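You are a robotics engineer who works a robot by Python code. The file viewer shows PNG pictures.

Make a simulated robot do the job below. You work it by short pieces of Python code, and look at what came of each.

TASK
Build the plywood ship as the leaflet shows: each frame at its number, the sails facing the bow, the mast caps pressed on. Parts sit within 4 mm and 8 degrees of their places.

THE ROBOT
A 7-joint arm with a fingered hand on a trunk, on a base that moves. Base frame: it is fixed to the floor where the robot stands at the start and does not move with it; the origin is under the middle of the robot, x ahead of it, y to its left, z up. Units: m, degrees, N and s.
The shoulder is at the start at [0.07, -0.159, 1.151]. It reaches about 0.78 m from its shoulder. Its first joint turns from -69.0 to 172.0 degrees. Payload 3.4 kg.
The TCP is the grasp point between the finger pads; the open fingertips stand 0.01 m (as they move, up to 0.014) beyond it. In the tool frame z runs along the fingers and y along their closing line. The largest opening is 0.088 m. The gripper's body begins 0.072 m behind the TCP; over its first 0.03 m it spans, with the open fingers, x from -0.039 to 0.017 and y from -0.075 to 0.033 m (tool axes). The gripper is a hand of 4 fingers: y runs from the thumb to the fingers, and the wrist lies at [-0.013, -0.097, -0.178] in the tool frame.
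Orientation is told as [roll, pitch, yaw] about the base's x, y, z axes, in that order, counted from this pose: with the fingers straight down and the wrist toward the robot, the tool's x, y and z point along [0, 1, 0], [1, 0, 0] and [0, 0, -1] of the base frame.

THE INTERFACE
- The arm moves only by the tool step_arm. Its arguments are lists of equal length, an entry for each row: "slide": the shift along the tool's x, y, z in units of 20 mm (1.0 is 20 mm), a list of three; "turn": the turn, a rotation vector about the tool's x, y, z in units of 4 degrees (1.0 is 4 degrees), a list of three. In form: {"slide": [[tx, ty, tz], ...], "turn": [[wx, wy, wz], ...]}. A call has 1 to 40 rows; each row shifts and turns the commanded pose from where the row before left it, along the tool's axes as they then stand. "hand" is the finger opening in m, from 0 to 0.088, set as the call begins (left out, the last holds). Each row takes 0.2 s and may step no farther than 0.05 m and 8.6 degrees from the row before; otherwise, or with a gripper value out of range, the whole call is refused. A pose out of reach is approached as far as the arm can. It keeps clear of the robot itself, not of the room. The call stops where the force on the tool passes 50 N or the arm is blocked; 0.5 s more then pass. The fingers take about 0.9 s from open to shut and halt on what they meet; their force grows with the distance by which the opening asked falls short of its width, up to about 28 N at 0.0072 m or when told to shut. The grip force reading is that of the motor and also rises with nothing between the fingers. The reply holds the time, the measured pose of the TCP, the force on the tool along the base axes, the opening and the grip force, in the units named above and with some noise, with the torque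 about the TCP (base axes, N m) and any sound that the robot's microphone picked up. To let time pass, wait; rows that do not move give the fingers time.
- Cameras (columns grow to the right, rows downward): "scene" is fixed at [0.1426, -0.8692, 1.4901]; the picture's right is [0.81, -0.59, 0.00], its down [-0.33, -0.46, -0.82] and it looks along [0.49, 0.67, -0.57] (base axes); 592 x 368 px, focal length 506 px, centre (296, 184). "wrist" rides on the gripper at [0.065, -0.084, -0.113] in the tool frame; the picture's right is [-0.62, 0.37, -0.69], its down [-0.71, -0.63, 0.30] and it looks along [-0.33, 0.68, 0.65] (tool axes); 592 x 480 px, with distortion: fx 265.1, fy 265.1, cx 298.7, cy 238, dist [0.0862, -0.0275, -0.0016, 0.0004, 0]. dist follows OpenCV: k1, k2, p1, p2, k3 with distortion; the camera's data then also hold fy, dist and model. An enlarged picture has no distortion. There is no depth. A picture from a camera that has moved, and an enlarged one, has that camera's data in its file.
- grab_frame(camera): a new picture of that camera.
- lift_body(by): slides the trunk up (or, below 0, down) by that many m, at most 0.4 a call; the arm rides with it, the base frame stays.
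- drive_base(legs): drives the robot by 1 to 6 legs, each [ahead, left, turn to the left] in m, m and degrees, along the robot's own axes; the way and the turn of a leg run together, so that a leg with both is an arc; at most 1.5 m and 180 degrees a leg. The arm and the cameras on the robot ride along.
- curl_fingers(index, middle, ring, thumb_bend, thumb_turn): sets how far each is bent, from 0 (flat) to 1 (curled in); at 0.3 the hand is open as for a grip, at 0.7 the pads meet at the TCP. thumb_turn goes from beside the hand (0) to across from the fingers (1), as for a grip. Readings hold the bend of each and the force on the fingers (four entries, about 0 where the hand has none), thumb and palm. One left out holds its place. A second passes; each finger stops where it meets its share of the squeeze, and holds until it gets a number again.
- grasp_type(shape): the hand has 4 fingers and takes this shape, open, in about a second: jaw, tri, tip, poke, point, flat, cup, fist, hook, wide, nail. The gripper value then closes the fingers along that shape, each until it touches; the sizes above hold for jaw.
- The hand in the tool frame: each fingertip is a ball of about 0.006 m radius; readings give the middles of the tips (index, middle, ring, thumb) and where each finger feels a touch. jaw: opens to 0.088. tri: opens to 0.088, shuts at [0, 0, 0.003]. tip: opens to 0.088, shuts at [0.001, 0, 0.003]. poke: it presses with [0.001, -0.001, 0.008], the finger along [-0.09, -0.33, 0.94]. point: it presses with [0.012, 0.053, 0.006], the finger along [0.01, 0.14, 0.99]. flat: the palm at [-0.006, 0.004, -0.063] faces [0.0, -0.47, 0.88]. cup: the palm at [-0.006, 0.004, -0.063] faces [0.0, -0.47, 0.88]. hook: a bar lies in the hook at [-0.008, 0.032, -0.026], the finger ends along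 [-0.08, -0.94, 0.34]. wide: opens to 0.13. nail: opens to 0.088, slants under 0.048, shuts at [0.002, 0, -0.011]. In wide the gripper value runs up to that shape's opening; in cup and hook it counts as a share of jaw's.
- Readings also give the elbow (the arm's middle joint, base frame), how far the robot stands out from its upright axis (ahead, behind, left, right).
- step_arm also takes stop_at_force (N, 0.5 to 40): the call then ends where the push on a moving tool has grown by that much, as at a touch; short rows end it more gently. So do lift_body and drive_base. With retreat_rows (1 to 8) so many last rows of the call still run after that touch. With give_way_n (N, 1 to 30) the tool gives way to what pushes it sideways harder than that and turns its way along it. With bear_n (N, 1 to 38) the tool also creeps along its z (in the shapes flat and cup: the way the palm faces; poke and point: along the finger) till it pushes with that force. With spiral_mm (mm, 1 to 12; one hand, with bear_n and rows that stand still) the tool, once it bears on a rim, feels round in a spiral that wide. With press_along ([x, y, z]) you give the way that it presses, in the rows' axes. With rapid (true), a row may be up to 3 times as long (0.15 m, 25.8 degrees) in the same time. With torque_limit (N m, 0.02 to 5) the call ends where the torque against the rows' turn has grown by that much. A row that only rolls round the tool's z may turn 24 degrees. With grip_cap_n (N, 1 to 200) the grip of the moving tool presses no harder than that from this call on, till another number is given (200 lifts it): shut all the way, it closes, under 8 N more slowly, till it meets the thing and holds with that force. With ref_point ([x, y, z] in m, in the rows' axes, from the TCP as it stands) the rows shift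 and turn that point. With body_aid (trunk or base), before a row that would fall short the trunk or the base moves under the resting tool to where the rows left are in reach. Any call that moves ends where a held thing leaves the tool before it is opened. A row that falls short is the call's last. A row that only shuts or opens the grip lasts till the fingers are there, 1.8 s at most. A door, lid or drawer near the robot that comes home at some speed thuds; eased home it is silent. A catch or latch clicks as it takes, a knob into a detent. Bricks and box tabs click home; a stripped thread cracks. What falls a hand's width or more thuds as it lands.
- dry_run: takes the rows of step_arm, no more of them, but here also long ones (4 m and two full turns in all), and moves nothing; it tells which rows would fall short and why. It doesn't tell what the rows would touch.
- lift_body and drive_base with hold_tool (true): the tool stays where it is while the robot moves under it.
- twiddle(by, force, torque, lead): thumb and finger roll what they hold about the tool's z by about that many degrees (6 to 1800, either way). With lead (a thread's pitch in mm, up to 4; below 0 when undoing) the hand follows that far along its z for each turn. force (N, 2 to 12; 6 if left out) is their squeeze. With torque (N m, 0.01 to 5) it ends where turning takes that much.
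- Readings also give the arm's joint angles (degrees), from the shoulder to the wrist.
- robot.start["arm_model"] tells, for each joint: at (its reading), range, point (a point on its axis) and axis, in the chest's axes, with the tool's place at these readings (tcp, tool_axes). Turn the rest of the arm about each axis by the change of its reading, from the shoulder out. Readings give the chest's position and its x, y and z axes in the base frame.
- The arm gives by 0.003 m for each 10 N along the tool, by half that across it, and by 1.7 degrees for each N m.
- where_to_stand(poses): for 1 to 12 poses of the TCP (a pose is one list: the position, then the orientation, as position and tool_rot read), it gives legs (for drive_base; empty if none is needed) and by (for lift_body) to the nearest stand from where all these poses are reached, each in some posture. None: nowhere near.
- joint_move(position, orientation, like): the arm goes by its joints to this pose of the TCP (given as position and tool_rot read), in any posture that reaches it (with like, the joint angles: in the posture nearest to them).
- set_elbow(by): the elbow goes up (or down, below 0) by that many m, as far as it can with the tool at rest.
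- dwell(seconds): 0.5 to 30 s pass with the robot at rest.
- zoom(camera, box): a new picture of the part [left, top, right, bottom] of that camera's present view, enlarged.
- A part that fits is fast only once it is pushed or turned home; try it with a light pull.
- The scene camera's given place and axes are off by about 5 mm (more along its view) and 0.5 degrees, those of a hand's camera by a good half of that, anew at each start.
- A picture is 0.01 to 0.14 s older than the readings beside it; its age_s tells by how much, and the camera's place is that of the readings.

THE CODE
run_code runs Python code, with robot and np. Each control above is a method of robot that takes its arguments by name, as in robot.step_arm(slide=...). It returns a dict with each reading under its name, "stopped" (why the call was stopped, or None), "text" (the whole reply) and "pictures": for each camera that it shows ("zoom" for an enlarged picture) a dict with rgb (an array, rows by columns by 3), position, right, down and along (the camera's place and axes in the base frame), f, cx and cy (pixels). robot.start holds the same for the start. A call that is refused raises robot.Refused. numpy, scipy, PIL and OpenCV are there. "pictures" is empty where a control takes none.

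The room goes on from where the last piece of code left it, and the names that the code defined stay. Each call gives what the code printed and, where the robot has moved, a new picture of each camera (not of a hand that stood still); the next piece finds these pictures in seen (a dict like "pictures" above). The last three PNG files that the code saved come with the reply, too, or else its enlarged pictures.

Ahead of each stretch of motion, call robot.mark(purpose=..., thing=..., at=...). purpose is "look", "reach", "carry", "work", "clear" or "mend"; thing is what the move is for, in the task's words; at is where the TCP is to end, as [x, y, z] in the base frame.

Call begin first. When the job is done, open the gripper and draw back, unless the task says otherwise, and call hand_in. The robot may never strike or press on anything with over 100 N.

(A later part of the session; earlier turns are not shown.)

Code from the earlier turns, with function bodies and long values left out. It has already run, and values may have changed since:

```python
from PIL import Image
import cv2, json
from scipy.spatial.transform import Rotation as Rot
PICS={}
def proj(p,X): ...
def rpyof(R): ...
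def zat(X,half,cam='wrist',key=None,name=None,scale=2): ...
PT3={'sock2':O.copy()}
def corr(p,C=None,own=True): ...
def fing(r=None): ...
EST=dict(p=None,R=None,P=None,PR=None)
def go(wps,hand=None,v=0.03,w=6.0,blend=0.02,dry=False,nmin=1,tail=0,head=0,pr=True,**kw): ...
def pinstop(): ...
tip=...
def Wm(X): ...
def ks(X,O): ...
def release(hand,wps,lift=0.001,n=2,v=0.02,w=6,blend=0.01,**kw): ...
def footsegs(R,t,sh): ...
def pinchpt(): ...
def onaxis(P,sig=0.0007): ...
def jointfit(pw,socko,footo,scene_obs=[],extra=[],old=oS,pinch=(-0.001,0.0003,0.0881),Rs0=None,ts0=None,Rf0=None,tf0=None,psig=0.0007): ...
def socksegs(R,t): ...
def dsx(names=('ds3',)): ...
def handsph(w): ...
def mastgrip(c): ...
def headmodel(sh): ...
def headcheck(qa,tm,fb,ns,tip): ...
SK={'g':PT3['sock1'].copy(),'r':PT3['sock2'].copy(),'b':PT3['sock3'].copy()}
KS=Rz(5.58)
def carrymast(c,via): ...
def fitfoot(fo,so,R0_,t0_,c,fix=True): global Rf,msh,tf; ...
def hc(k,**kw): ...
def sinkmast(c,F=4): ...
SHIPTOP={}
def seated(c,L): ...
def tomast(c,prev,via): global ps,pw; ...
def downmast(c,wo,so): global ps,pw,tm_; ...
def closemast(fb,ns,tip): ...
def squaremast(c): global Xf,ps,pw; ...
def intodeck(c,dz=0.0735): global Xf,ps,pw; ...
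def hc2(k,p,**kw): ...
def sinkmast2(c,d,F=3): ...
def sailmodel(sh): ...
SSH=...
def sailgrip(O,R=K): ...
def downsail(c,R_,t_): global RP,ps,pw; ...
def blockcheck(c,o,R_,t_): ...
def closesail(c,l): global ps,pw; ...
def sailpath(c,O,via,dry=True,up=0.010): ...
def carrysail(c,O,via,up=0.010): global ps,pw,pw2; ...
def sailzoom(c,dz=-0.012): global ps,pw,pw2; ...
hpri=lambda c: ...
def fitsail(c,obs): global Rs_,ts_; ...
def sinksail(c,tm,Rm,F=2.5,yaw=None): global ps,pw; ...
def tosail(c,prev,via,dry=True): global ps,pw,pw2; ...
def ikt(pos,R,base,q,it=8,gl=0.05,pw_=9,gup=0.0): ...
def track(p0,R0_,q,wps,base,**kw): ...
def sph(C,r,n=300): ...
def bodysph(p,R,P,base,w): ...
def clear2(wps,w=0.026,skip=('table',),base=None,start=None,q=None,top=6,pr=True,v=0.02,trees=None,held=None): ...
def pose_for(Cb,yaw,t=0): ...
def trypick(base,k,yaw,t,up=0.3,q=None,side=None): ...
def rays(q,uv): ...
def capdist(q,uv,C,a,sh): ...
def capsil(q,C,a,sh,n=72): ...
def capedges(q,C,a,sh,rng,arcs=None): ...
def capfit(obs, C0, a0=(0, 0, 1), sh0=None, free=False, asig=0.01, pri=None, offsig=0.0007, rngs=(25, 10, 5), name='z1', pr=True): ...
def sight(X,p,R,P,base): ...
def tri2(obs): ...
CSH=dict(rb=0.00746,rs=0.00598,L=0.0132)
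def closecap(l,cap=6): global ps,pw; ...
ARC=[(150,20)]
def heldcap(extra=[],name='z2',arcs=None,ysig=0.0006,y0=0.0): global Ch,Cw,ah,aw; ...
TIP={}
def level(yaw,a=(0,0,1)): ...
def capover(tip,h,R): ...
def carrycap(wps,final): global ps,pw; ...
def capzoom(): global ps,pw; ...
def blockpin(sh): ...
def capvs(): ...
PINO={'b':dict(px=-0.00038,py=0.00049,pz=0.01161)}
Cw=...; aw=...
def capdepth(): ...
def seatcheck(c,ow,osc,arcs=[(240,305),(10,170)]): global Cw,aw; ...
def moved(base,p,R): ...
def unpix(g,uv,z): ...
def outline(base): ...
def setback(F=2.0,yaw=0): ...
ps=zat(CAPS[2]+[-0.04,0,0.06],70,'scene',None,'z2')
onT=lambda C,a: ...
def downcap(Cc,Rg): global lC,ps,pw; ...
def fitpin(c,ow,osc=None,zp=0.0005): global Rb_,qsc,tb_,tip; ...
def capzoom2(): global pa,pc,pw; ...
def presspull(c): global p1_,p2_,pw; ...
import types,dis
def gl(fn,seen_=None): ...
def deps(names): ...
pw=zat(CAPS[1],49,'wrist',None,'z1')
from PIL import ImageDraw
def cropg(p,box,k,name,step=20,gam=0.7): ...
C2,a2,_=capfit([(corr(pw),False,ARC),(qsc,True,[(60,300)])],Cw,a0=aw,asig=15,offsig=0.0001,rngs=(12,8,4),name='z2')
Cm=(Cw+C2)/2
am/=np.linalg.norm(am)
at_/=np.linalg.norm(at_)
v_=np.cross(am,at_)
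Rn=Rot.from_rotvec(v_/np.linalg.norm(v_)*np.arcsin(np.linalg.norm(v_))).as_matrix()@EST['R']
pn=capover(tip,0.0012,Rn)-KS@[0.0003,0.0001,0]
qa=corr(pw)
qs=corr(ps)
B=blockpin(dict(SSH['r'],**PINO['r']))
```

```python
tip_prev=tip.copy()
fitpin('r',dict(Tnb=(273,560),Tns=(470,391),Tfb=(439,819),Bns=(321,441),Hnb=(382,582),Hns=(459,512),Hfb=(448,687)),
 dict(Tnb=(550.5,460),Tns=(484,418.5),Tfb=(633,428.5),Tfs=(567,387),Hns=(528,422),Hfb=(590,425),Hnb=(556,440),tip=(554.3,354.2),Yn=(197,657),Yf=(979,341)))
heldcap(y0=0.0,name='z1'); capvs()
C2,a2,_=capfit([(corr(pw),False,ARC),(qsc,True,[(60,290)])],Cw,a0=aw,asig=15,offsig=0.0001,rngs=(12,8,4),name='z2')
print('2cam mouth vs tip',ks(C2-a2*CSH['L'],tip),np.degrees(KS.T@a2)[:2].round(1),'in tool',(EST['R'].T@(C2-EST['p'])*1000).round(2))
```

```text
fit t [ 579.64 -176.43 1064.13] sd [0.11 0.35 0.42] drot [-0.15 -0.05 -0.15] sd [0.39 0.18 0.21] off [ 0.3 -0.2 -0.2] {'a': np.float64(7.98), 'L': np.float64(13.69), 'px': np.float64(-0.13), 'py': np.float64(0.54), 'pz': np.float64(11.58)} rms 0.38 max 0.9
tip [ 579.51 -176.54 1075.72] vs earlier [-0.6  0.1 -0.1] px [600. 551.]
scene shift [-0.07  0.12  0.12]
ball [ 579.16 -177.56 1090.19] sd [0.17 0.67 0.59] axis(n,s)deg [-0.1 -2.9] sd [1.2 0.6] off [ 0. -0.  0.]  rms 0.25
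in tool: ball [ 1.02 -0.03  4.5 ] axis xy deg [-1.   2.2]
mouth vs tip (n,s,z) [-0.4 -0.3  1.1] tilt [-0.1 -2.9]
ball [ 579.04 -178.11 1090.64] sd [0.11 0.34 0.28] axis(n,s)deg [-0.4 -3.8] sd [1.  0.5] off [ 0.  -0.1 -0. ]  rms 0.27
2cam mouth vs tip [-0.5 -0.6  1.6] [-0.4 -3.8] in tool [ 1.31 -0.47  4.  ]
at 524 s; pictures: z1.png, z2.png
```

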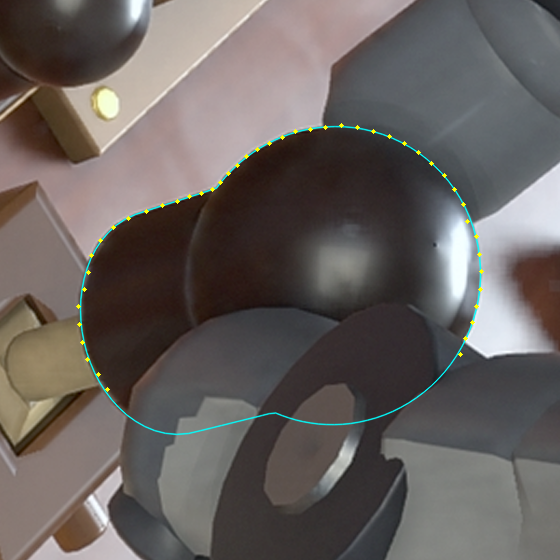

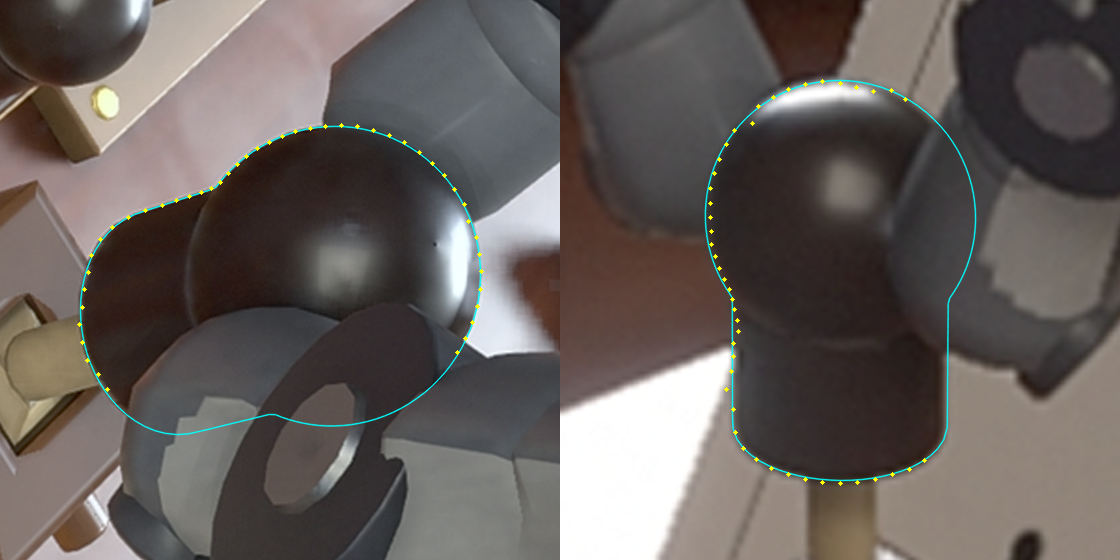

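```python
Cm=(Cw+C2)/2; am=(aw+a2)/2; am/=np.linalg.norm(am); Ch=EST['R'].T@(Cm-EST['p']); ah=EST['R'].T@am
p0=EST['p'].copy(); d=KS@np.array([0.00045,0.0005,0])
robot.mark(purpose='work',thing='mast cap',at=(p0+d-[0,0,0.011]).round(4).tolist())
r=go([(p0+d-[0,0,0.0005],None),(p0+d+KS@[0,0.0005,0]-[0,0,0.0135],None)],v=0.0012,blend=0.0003,stop_at_force=2.5); fing(); pinstop(); capdepth()
print([l for l in r['text'].split(';') if 'heard' in l or 'sound' in l]); capzoom()
```

```text
t 527.4 stop: stopped in row 14: the force on the tool changed by as much as was asked; the commanded po | F [-0.1, -0.6, 1.9] M [-0.05, -0.04, 0.0] w 0.0078 gf 6.5 ff [6.2, 0.0, 0.0, 0.0, 6.2, 0.0] q [122, 54, 88, 122, -47, -60, -23]
   extra {'touch': [[0.0006, 0.007, 0.0039], None, None, [0.0013, -0.0066, 0.0032]], 'heard': 'snap'}
    w197 est [ 0.5807 -0.1769  1.0837] [ -1.88  -4.98 110.42] inn [ 0.9 -0.8 -0. ]
   tips [[0.001, 0.0104, 0.003], [-0.0061, -0.0021, -0.0487], [-0.0216, -0.0041, -0.0541], [0.0008, -0.0121, 0.0032]] ff [6.2, 0.0, 0.0, 0.0, 6.2, 0.0] {'touch': [[0.0006, 0.007, 0.0039], None, None, [0.0013, -0.0066, 0.0032]]}
mouth below tip 9.6
["t: 527.4\nposition: [0.5812, -0.1771, 1.0823]\ntool_rot: [-1.8, -4.9, 110.5]\ncontact_force: [-0.1, -0.6, 1.9]\nmoment: [-0.05, -0.04, 0.0]\ngripper_width: 0.0078\ngrasp_force: 6.5\nshape: tip\nbend: [0.65, 1.0, 1.0, 0.66, 1.0]\nfinger forces: [6.2, 0.0, 0.0, 0.0, 6.2, 0.0]\nfingertips: [[0.001, 0.0104, 0.003], [-0.0061, -0.0021, -0.0487], [-0.0216, -0.0041, -0.0541], [0.0008, -0.0121, 0.0032]]\ntouch: [[0.0006, 0.007, 0.0039], -, -, [0.0013, -0.0066, 0.0032]]\njoint angles: [122.1, 53.6, 88.4, 122.2, -47.2, -60.2, -22.9]\nelbow: [0.6037, -0.5616, 1.1838]\njoints allow a turn about the tool's z of: [240.0, -160.0]\ntrunk travel left (down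, up): [-0.712, 0.128]\nrobot x, y, heading: [0.2636, -0.2986, 19.5]\nstands out: [0.394, 0.26, 0.263, 0.43]\nchest position: [0.2637, -0.2973, 1.089]\nchest axes: [[0.9418, 0.3363, -0.0002], [-0.3363, 0.9418, 0.0012], [0.0006, -0.0011, 1.0]]\nheard: snap\nstopped in row 14: the force on the tool changed by as much as was asked"]
at 527 s; pictures: scene, wrist, z1.png, z2.png
```

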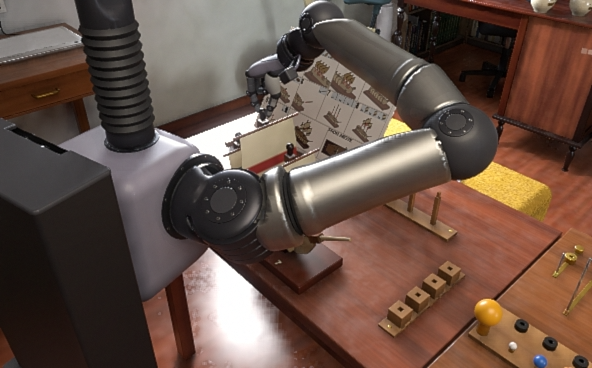

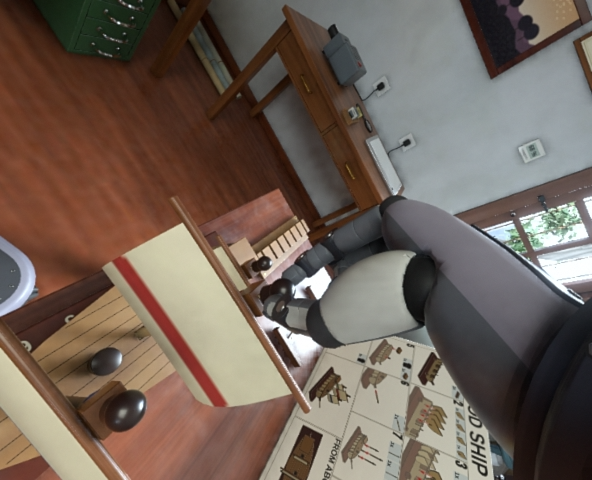

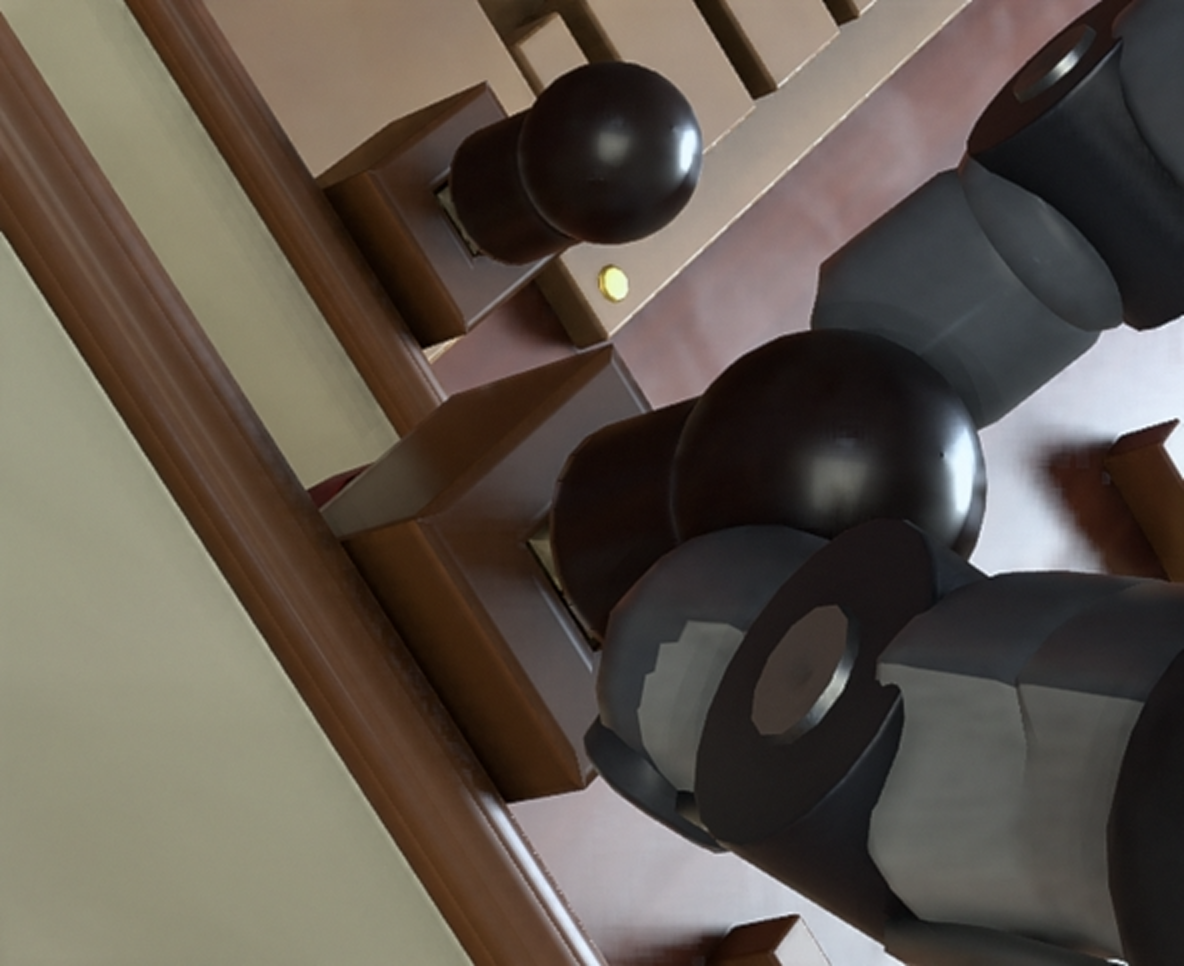

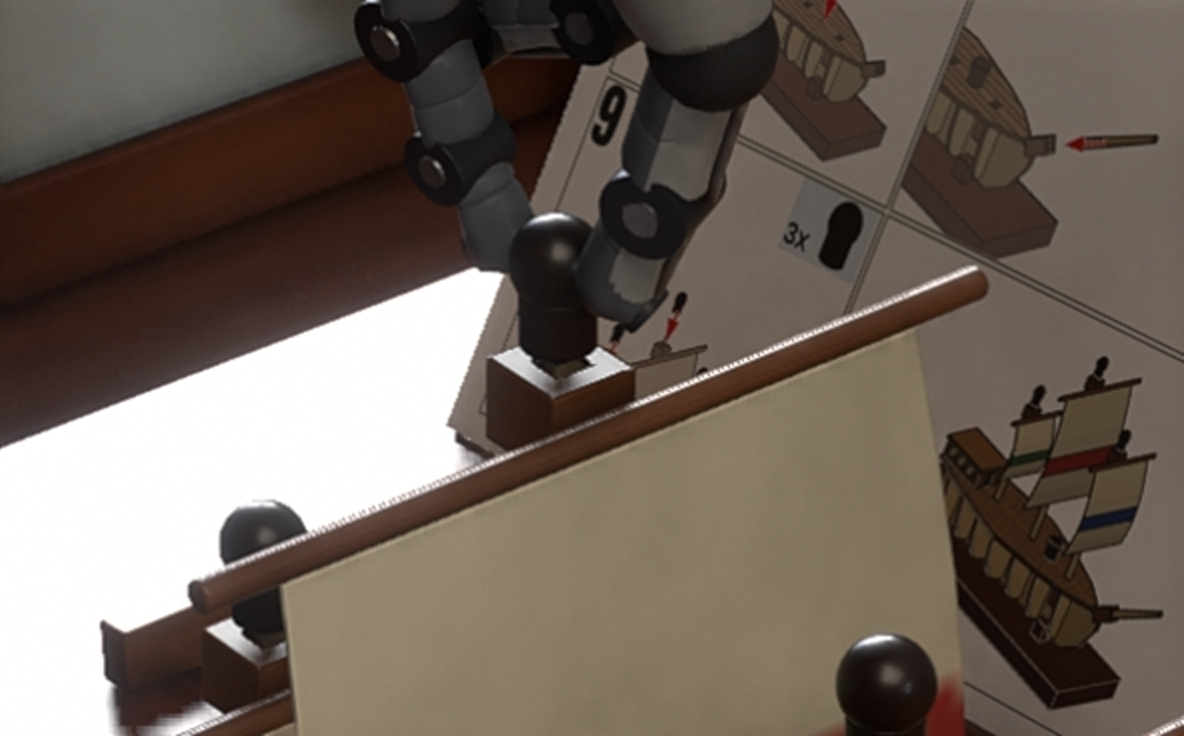

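```python
robot.mark(purpose='work',thing='mast cap',at=EST['p'].round(4).tolist())
presspull('r')
ps=zat(tip-[0,0,0.006],49,'scene',None,'z3')
```

```text
t 529.5 stop: stopped in row 7: the force on the tool changed by as much as was asked; the commanded pos | F [-0.2, 0.1, 2.9] M [-0.02, 0.02, -0.01] w 0.0078 gf 6.0 ff [6.6, 0.0, 0.0, 0.0, 6.4, 0.0] q [122, 54, 88, 122, -47, -60, -23]
   extra {'touch': [[0.0005, 0.007, 0.0032], None, None, [0.0011, -0.0072, 0.0034]]}
    w198 est [ 0.5809 -0.177   1.0833] [ -1.87  -4.98 110.43] inn [ 0.6 -0.4  0. ]
mouth below tip 10.1
t 531.1 stop:  | F [0.0, 1.0, -0.4] M [-0.02, 0.05, -0.03] w 0.0092 gf 6.3 ff [5.8, 0.0, 0.0, 0.0, 5.6, 0.1] q [122, 54, 88, 122, -47, -60, -23]
   extra {'touch': [[0.0015, 0.0063, 0.0029], None, None, [-0.0003, -0.0073, 0.0032]]}
    w199 est [ 0.581  -0.1772  1.0864] [ -1.86  -4.96 110.43] inn [ 0.4 -0.8 -1.4]
   tips [[0.001, 0.0104, 0.003], [-0.0061, -0.0021, -0.0487], [-0.0216, -0.0041, -0.0541], [-0.0004, -0.0124, 0.0019]] ff [5.8, 0.0, 0.0, 0.0, 5.6, 0.1] {'touch': [[0.0015, 0.0063, 0.0029], None, None, [-0.0003, -0.0073, 0.0032]]}
rose 3.1
at 531 s; pictures: scene, wrist, z1.png, z2.png, z3.png
```

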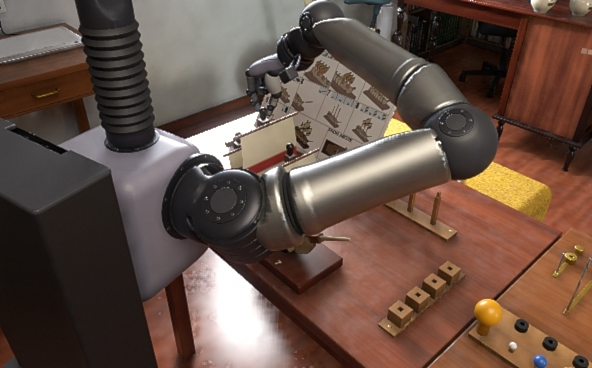

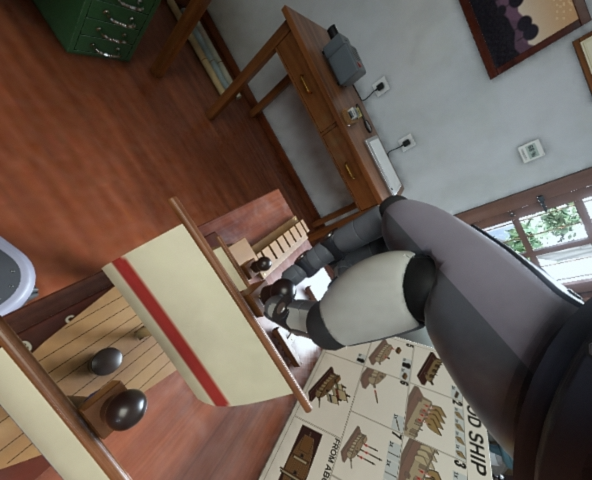

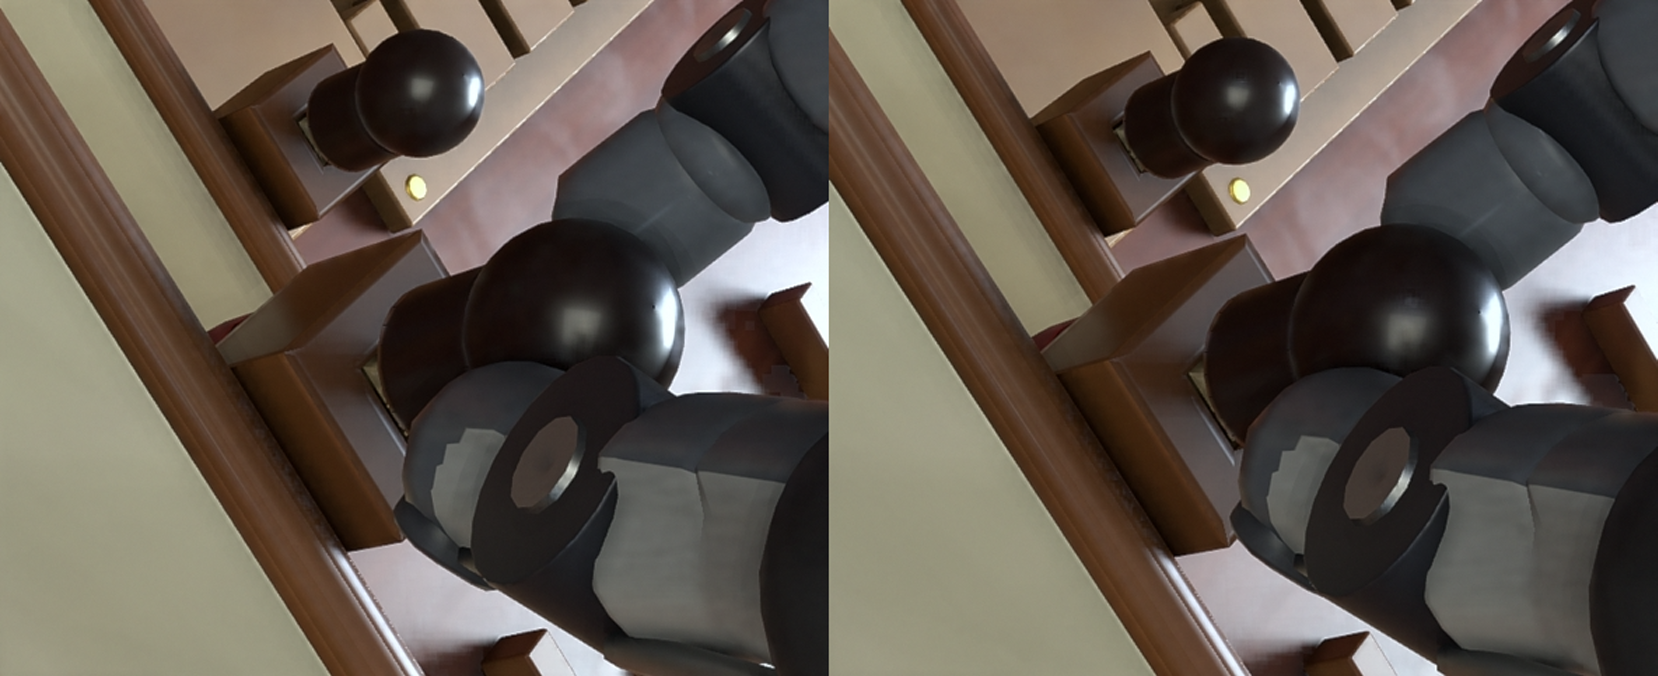

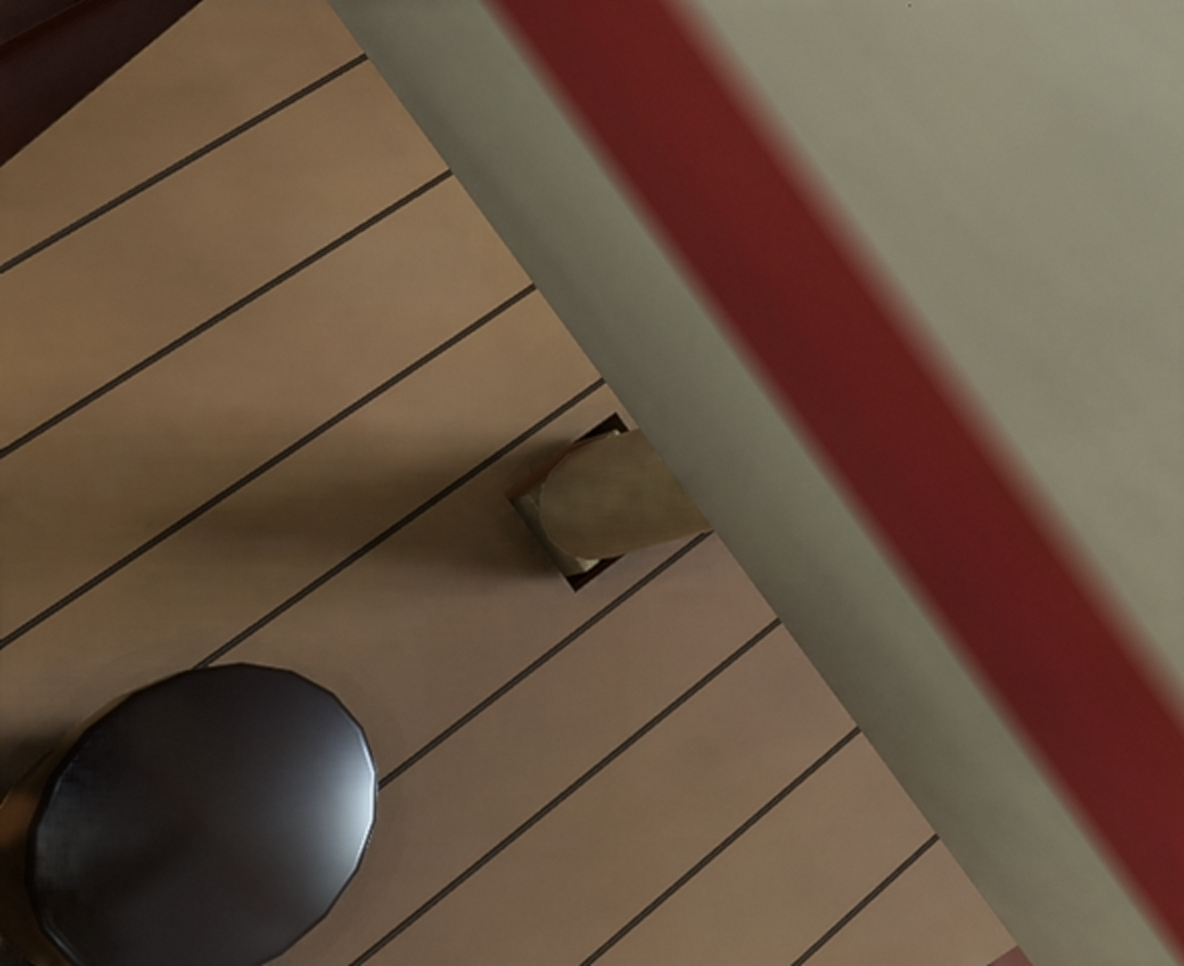

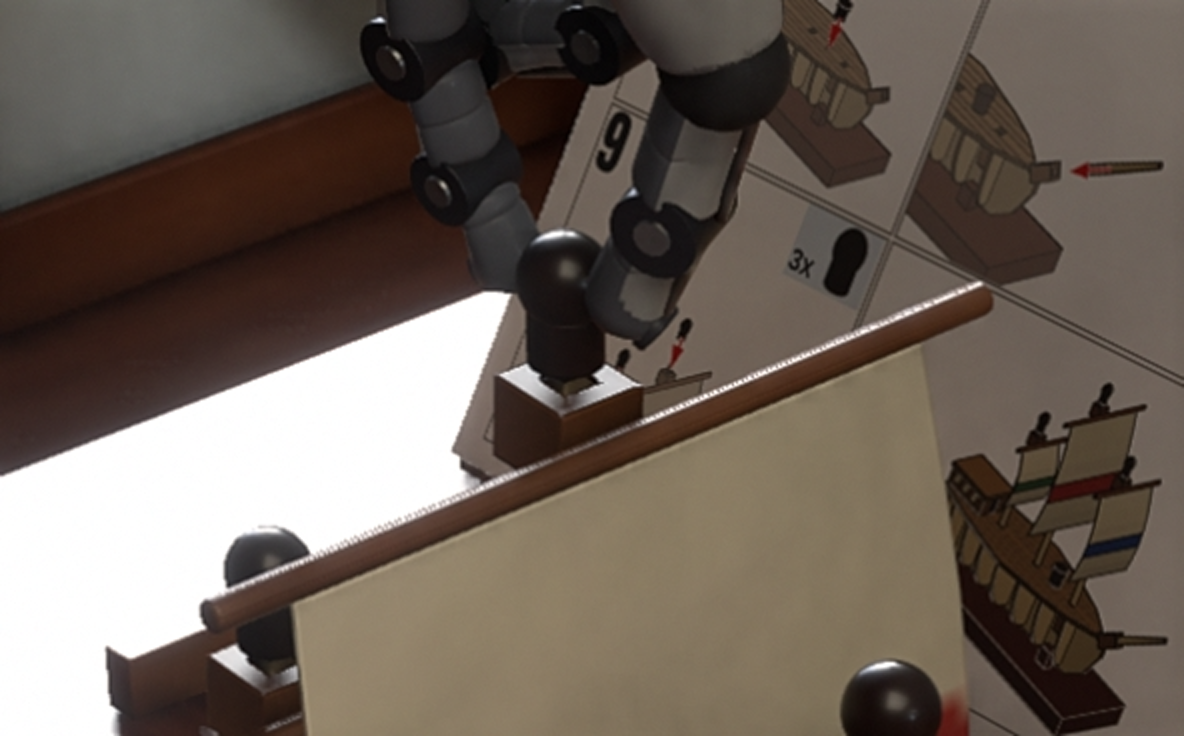

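```python
for k,v in PT3.items():
    if k.startswith('k'): print(k,(np.array(v)*1000).round(1),ks(np.array(v),PT3['kds2']))
print('tip vs kds2',ks(tip,PT3['kds2']),'SHIPTOP',ks(SHIPTOP['r'],PT3['kds2']),'ball',ks(Wm(Ch),PT3['kds2']))
print('blue',ks(TIP['b'],PT3['kds3']),ks(SHIPTOP['b'],PT3['kds3']),'green',ks(TIP['g'],PT3['kds1']),ks(SHIPTOP['g'],PT3['kds1']))
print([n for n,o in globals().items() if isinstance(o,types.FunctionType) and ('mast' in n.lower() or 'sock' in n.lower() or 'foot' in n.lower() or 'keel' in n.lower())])
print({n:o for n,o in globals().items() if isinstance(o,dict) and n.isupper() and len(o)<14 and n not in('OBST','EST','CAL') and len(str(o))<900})
```

```text
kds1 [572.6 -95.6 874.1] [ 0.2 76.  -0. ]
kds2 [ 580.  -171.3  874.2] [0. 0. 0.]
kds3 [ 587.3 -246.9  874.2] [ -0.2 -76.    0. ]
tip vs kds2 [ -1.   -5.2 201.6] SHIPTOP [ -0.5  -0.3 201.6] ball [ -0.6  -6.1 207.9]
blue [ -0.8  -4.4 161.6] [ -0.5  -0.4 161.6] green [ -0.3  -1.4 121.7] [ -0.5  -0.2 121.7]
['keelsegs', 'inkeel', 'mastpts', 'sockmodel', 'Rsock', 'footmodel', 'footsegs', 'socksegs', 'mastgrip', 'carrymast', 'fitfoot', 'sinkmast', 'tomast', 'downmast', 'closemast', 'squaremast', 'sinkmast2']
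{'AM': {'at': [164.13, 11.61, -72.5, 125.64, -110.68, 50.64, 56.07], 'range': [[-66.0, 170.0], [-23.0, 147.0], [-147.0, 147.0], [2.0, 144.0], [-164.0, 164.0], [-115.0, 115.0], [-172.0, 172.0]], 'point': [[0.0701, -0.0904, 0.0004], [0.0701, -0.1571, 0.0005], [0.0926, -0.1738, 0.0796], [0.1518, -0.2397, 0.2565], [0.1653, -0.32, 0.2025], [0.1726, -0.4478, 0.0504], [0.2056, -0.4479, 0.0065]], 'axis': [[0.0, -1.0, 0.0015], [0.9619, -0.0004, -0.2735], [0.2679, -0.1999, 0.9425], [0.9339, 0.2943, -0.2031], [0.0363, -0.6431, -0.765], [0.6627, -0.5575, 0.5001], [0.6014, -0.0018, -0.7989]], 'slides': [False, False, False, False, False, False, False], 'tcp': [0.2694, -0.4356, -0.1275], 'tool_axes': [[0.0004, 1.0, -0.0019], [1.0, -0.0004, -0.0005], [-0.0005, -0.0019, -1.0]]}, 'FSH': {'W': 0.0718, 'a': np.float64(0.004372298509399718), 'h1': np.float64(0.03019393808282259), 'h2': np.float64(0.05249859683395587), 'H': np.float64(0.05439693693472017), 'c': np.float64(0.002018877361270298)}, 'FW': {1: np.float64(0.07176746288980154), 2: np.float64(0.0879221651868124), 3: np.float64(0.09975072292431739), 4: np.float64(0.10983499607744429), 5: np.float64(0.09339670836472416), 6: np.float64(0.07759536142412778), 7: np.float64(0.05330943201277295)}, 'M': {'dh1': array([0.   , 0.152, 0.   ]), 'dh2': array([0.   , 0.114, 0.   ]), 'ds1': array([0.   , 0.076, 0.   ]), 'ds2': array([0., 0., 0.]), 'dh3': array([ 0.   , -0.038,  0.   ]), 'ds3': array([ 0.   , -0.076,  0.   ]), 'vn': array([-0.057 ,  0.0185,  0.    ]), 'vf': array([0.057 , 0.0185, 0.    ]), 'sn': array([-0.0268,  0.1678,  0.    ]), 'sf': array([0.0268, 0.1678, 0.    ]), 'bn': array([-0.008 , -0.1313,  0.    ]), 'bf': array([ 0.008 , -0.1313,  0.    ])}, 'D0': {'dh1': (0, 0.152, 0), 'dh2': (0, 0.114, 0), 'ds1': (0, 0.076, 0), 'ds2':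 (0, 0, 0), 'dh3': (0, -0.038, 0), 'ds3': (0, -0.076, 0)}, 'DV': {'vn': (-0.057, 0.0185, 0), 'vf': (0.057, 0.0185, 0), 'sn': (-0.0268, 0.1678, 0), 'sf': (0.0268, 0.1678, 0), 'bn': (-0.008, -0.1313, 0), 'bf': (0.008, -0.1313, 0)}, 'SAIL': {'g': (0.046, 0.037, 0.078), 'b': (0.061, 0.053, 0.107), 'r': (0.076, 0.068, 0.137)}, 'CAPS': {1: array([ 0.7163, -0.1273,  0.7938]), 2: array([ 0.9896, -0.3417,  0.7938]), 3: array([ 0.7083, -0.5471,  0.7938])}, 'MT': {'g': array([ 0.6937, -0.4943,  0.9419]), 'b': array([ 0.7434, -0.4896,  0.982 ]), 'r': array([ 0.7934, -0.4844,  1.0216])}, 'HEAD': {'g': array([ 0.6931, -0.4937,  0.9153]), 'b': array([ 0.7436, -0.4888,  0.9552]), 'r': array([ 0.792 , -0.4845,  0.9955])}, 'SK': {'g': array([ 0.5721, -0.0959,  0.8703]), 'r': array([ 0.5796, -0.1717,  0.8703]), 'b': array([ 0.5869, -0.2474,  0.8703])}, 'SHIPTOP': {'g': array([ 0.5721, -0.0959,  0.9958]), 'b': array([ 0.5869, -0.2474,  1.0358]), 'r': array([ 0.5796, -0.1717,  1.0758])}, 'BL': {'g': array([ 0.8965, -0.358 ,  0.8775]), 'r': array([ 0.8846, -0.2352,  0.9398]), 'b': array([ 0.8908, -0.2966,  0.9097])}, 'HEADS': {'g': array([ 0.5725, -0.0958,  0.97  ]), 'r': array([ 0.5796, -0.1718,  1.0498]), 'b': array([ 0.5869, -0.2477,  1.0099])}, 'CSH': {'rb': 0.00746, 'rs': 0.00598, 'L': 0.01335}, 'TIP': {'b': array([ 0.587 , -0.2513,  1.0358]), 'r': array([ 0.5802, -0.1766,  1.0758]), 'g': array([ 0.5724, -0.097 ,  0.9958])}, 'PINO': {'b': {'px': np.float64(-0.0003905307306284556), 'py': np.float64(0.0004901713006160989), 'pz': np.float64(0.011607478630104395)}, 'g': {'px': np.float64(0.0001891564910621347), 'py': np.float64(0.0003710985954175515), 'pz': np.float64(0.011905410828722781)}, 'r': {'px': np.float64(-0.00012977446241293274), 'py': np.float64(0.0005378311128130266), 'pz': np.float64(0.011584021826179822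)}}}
at 531 s; pictures: none, as the robot has not moved
```

```python
p0=EST['p'].copy(); sv_=KS[:,1]
pe=p0+sv_*0.0085
robot.mark(purpose='work',thing='mast',at=(pe-[0,0,0.003]).round(4).tolist())
r=go([(pe,None),(pe-[0,0,0.005],None)],v=0.0016,blend=0.0003,stop_at_force=2.0); fing(); pinstop(); capdepth(); print('ball vs socket',ks(Wm(Ch),SK['r']))
pw=zat(PT3['kds2'],49,'wrist',None,'z2'); ps=zat(tip-[0,0,0.006],49,'scene',None,'z3')
```

```text
t 534.0 stop: stopped in row 11: the force on the tool changed by as much as was asked; the commanded po | F [-0.5, 0.0, 0.1] M [0.0, 0.01, -0.02] w 0.0108 gf 6.6 ff [6.2, 0.1, 0.0, 0.0, 6.2, 0.1] q [122, 52, 88, 122, -48, -59, -22]
   extra {'touch': [[0.0, 0.0071, 0.003], None, None, [0.0008, -0.0067, 0.0028]]}
    w200 est [ 0.5803 -0.1687  1.0835] [ -1.86  -4.95 110.45] inn [ 0.8 -0.1  0. ]
   tips [[0.001, 0.0104, 0.003], [-0.0061, -0.0021, -0.0487], [-0.0216, -0.0041, -0.0541], [0.0017, -0.0116, 0.0022]] ff [6.2, 0.1, 0.0, 0.0, 6.2, 0.1] {'touch': [[0.0, 0.0071, 0.003], None, None, [0.0008, -0.0067, 0.0028]]}
mouth below tip 9.8
ball vs socket [  0.    2.7 209. ]
at 534 s; pictures: scene, wrist, z2.png, z3.png
```

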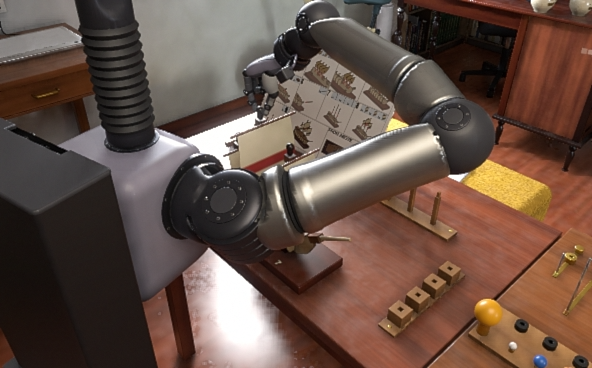

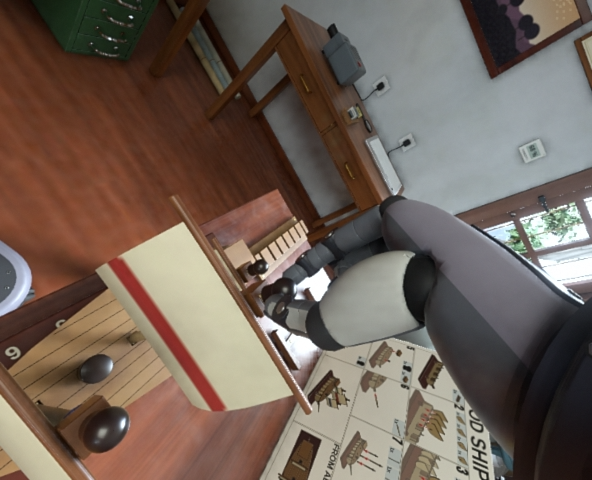

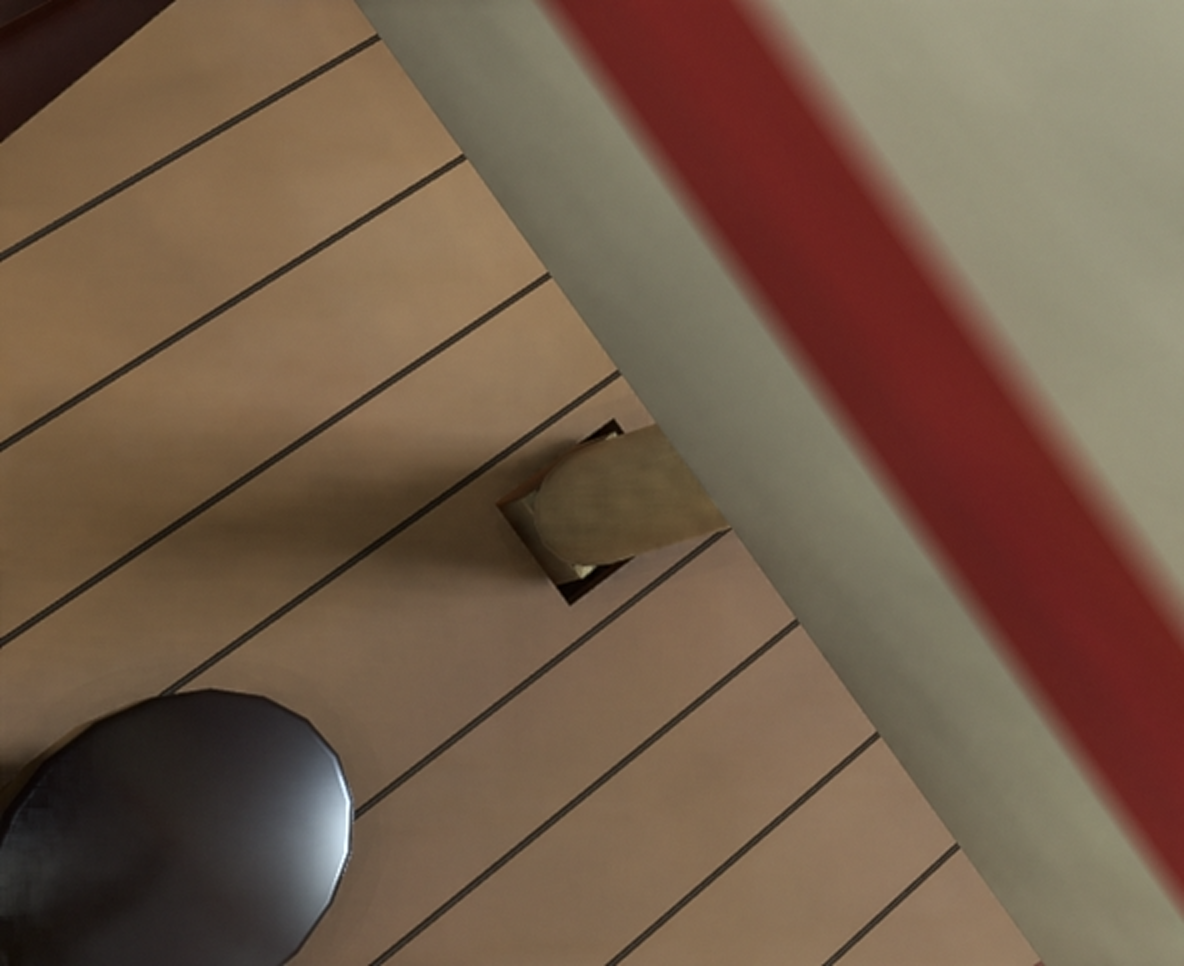

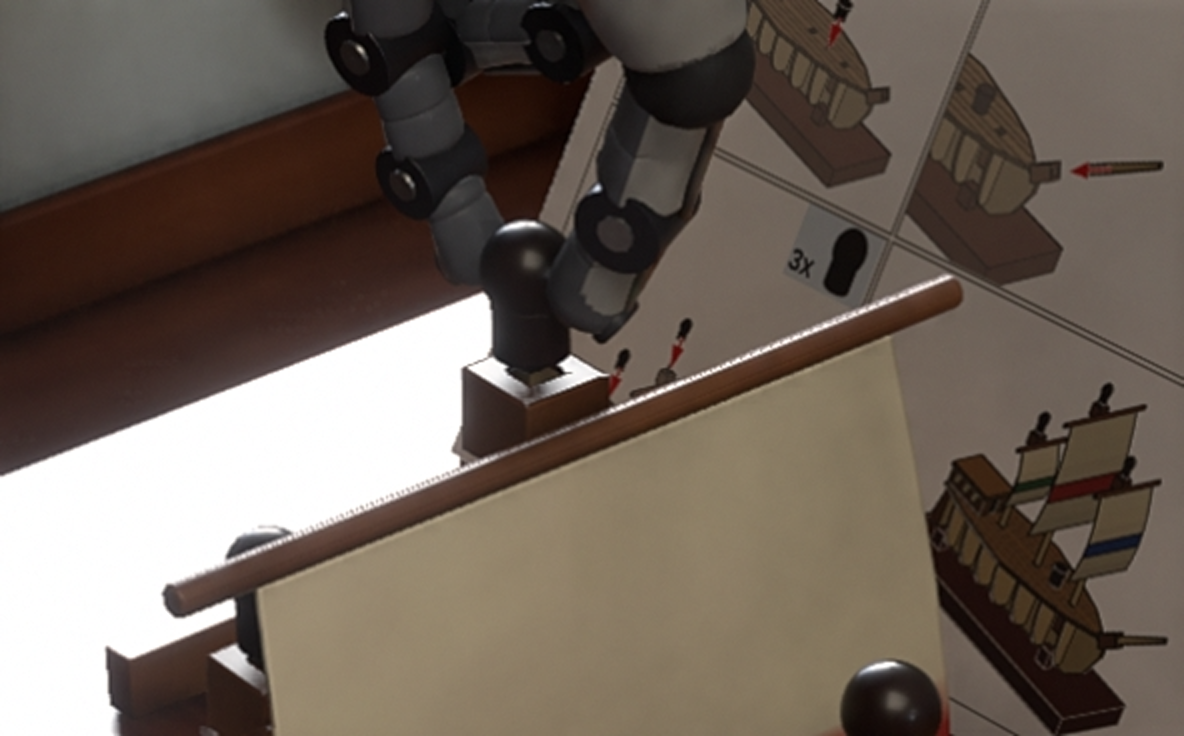

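```python
p0=EST['p'].copy(); Ra=EST['R'].copy(); pe=p0-sv_*0.0032
robot.mark(purpose='work',thing='mast',at=pe.round(4).tolist())
go([(pe-[0,0,0.0002],None)],v=0.0016,blend=0.0003); pinstop()
p0=EST['p'].copy(); Ra=EST['R'].copy()
robot.mark(purpose='clear',thing='mast cap',at=(p0+[0,0,0.035]).round(4).tolist())
r=release(0.028,[(p0+[0,0,0.035],Ra)],lift=0.0005,n=2,v=0.016); fing(); pinstop()
pw=zat(tip,49,'wrist',None,'z1'); ps=zat(tip-[0,0,0.006],49,'scene',None,'z3')
```

```text
t 535.0 stop:  | F [0.0, -0.1, 0.9] M [0.0, -0.02, 0.03] w 0.0108 gf 6.6 ff [6.2, 0.0, 0.0, 0.0, 6.2, 0.0] q [122, 53, 88, 122, -47, -59, -23]
   extra {'touch': [[0.0003, 0.0068, 0.0033], None, None, [0.0016, -0.0064, 0.0029]]}
    w201 est [ 0.5806 -0.172   1.083 ] [ -1.86  -4.94 110.46] inn [-0.  -0.7 -0.7]
t 537.6 stop:  | F [0.4, -0.1, 0.2] M [0.0, 0.03, -0.02] w 0.0279 gf 0.2 ff [0.0, 0.0, 0.0, 0.0, 0.0, 0.0] q [126, 51, 90, 118, -43, -63, -22]
    w202 est [ 0.5803 -0.172   1.1182] [ -1.85  -4.96 110.44] inn [-1.3  0.3  0.4]
   tips [[-0.0001, 0.0207, 0.004], [-0.0065, -0.0027, -0.0389], [-0.0215, -0.0066, -0.0474], [0.0003, -0.0199, 0.0024]] ff [0.0, 0.0, 0.0, 0.0, 0.0, 0.0] {}
at 538 s; pictures: scene, wrist, z1.png, z3.png
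```

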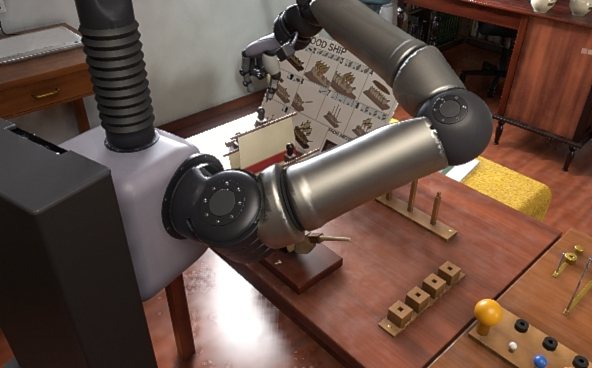

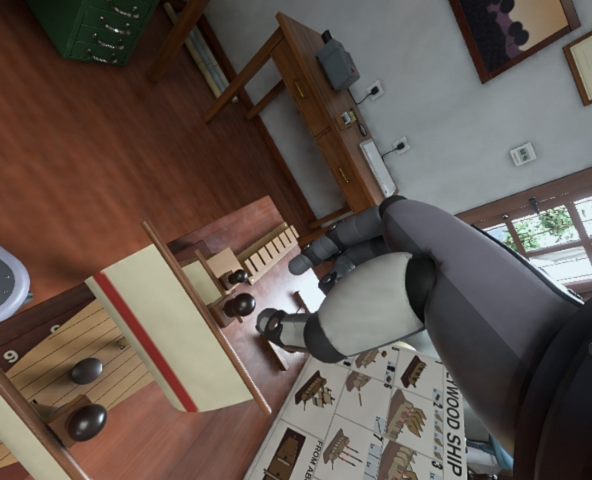

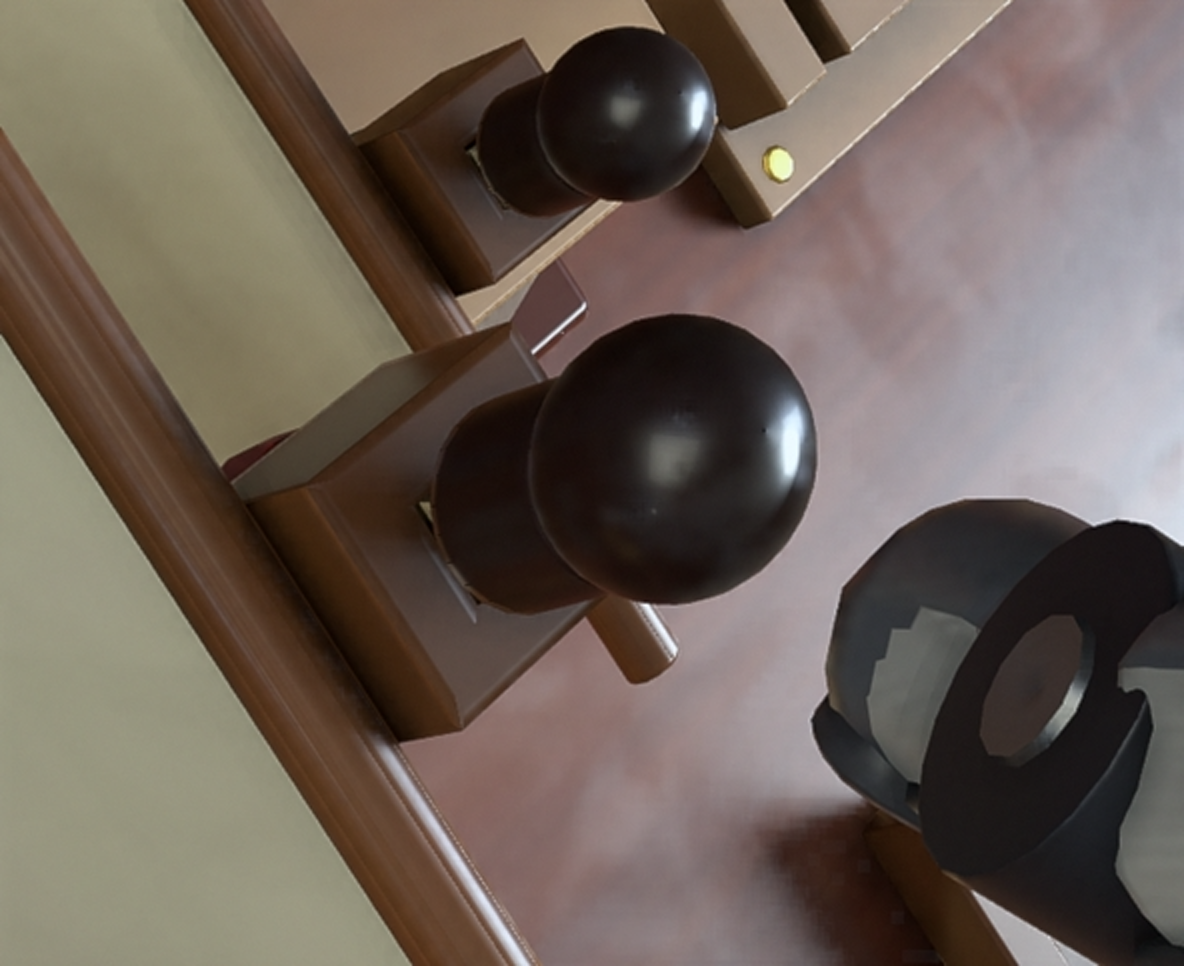

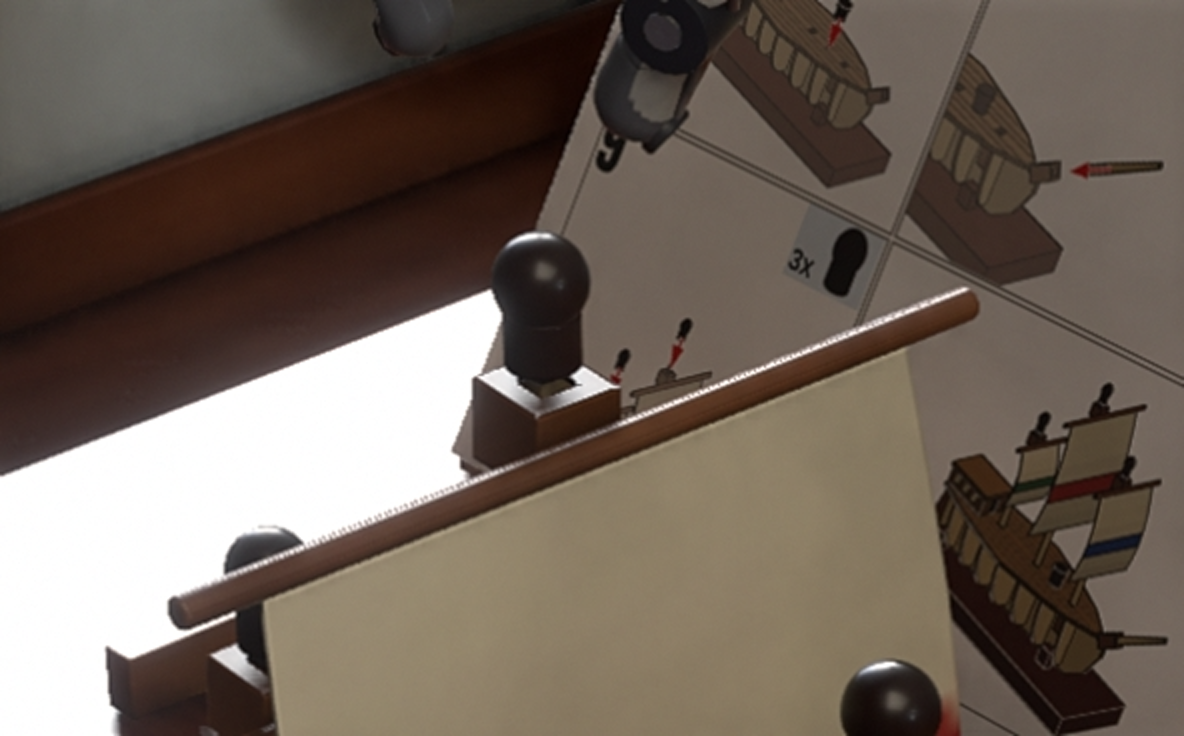

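```python
RES={}
for c,guess in (('r',(0,-1.5)),('b',(0,-4.5)),('g',(0,-2))):
    C0=SHIPTOP[c]+KS@[guess[0]*1e-3,guess[1]*1e-3,0.0042]
    a=zat(C0-[0,0,0.004],49,'wrist'); b=zat(C0-[0,0,0.004],49,'scene')
    PICS['fin_w'+c]=a; PICS['fin_s'+c]=b
    arcs_s={'r':None,'b':None,'g':[(200,330)]}[c]
    C,ax,_=capfit([(corr(a),False,None),(corr(b),True,arcs_s)],C0,asig=1.0,offsig=0.0007,rngs=(25,12,5),name='z%d'%(1+'rbg'.index(c)))
    RES[c]=C; print(c,'ball vs upright tip (n,s,z)',ks(C,SHIPTOP[c]))
```

```text
ball [ 579.87 -173.42 1079.69] sd [0.18 0.54 0.68] axis(n,s)deg [ 0.1 -0.2] sd [0.7 0.5] off [-0.2  0.3  0.2]  rms 0.23
r ball vs upright tip (n,s,z) [ 0.1 -1.8  3.9]
ball [ 587.86 -251.22 1039.54] sd [0.2  0.16 0.78] axis(n,s)deg [-0.2 -0.7] sd [0.6 0.5] off [-0.1  0.3  0.2]  rms 0.21
b ball vs upright tip (n,s,z) [ 0.6 -3.9  3.7]
ball [572.29 -98.66 999.37] sd [0.15 0.86 1.02] axis(n,s)deg [ 0.2 -0.1] sd [0.9 0.7] off [-0.1  0.1  0.1]  rms 0.35
g ball vs upright tip (n,s,z) [-0.1 -2.8  3.6]
at 538 s; pictures: z1.png, z2.png, z3.png
```

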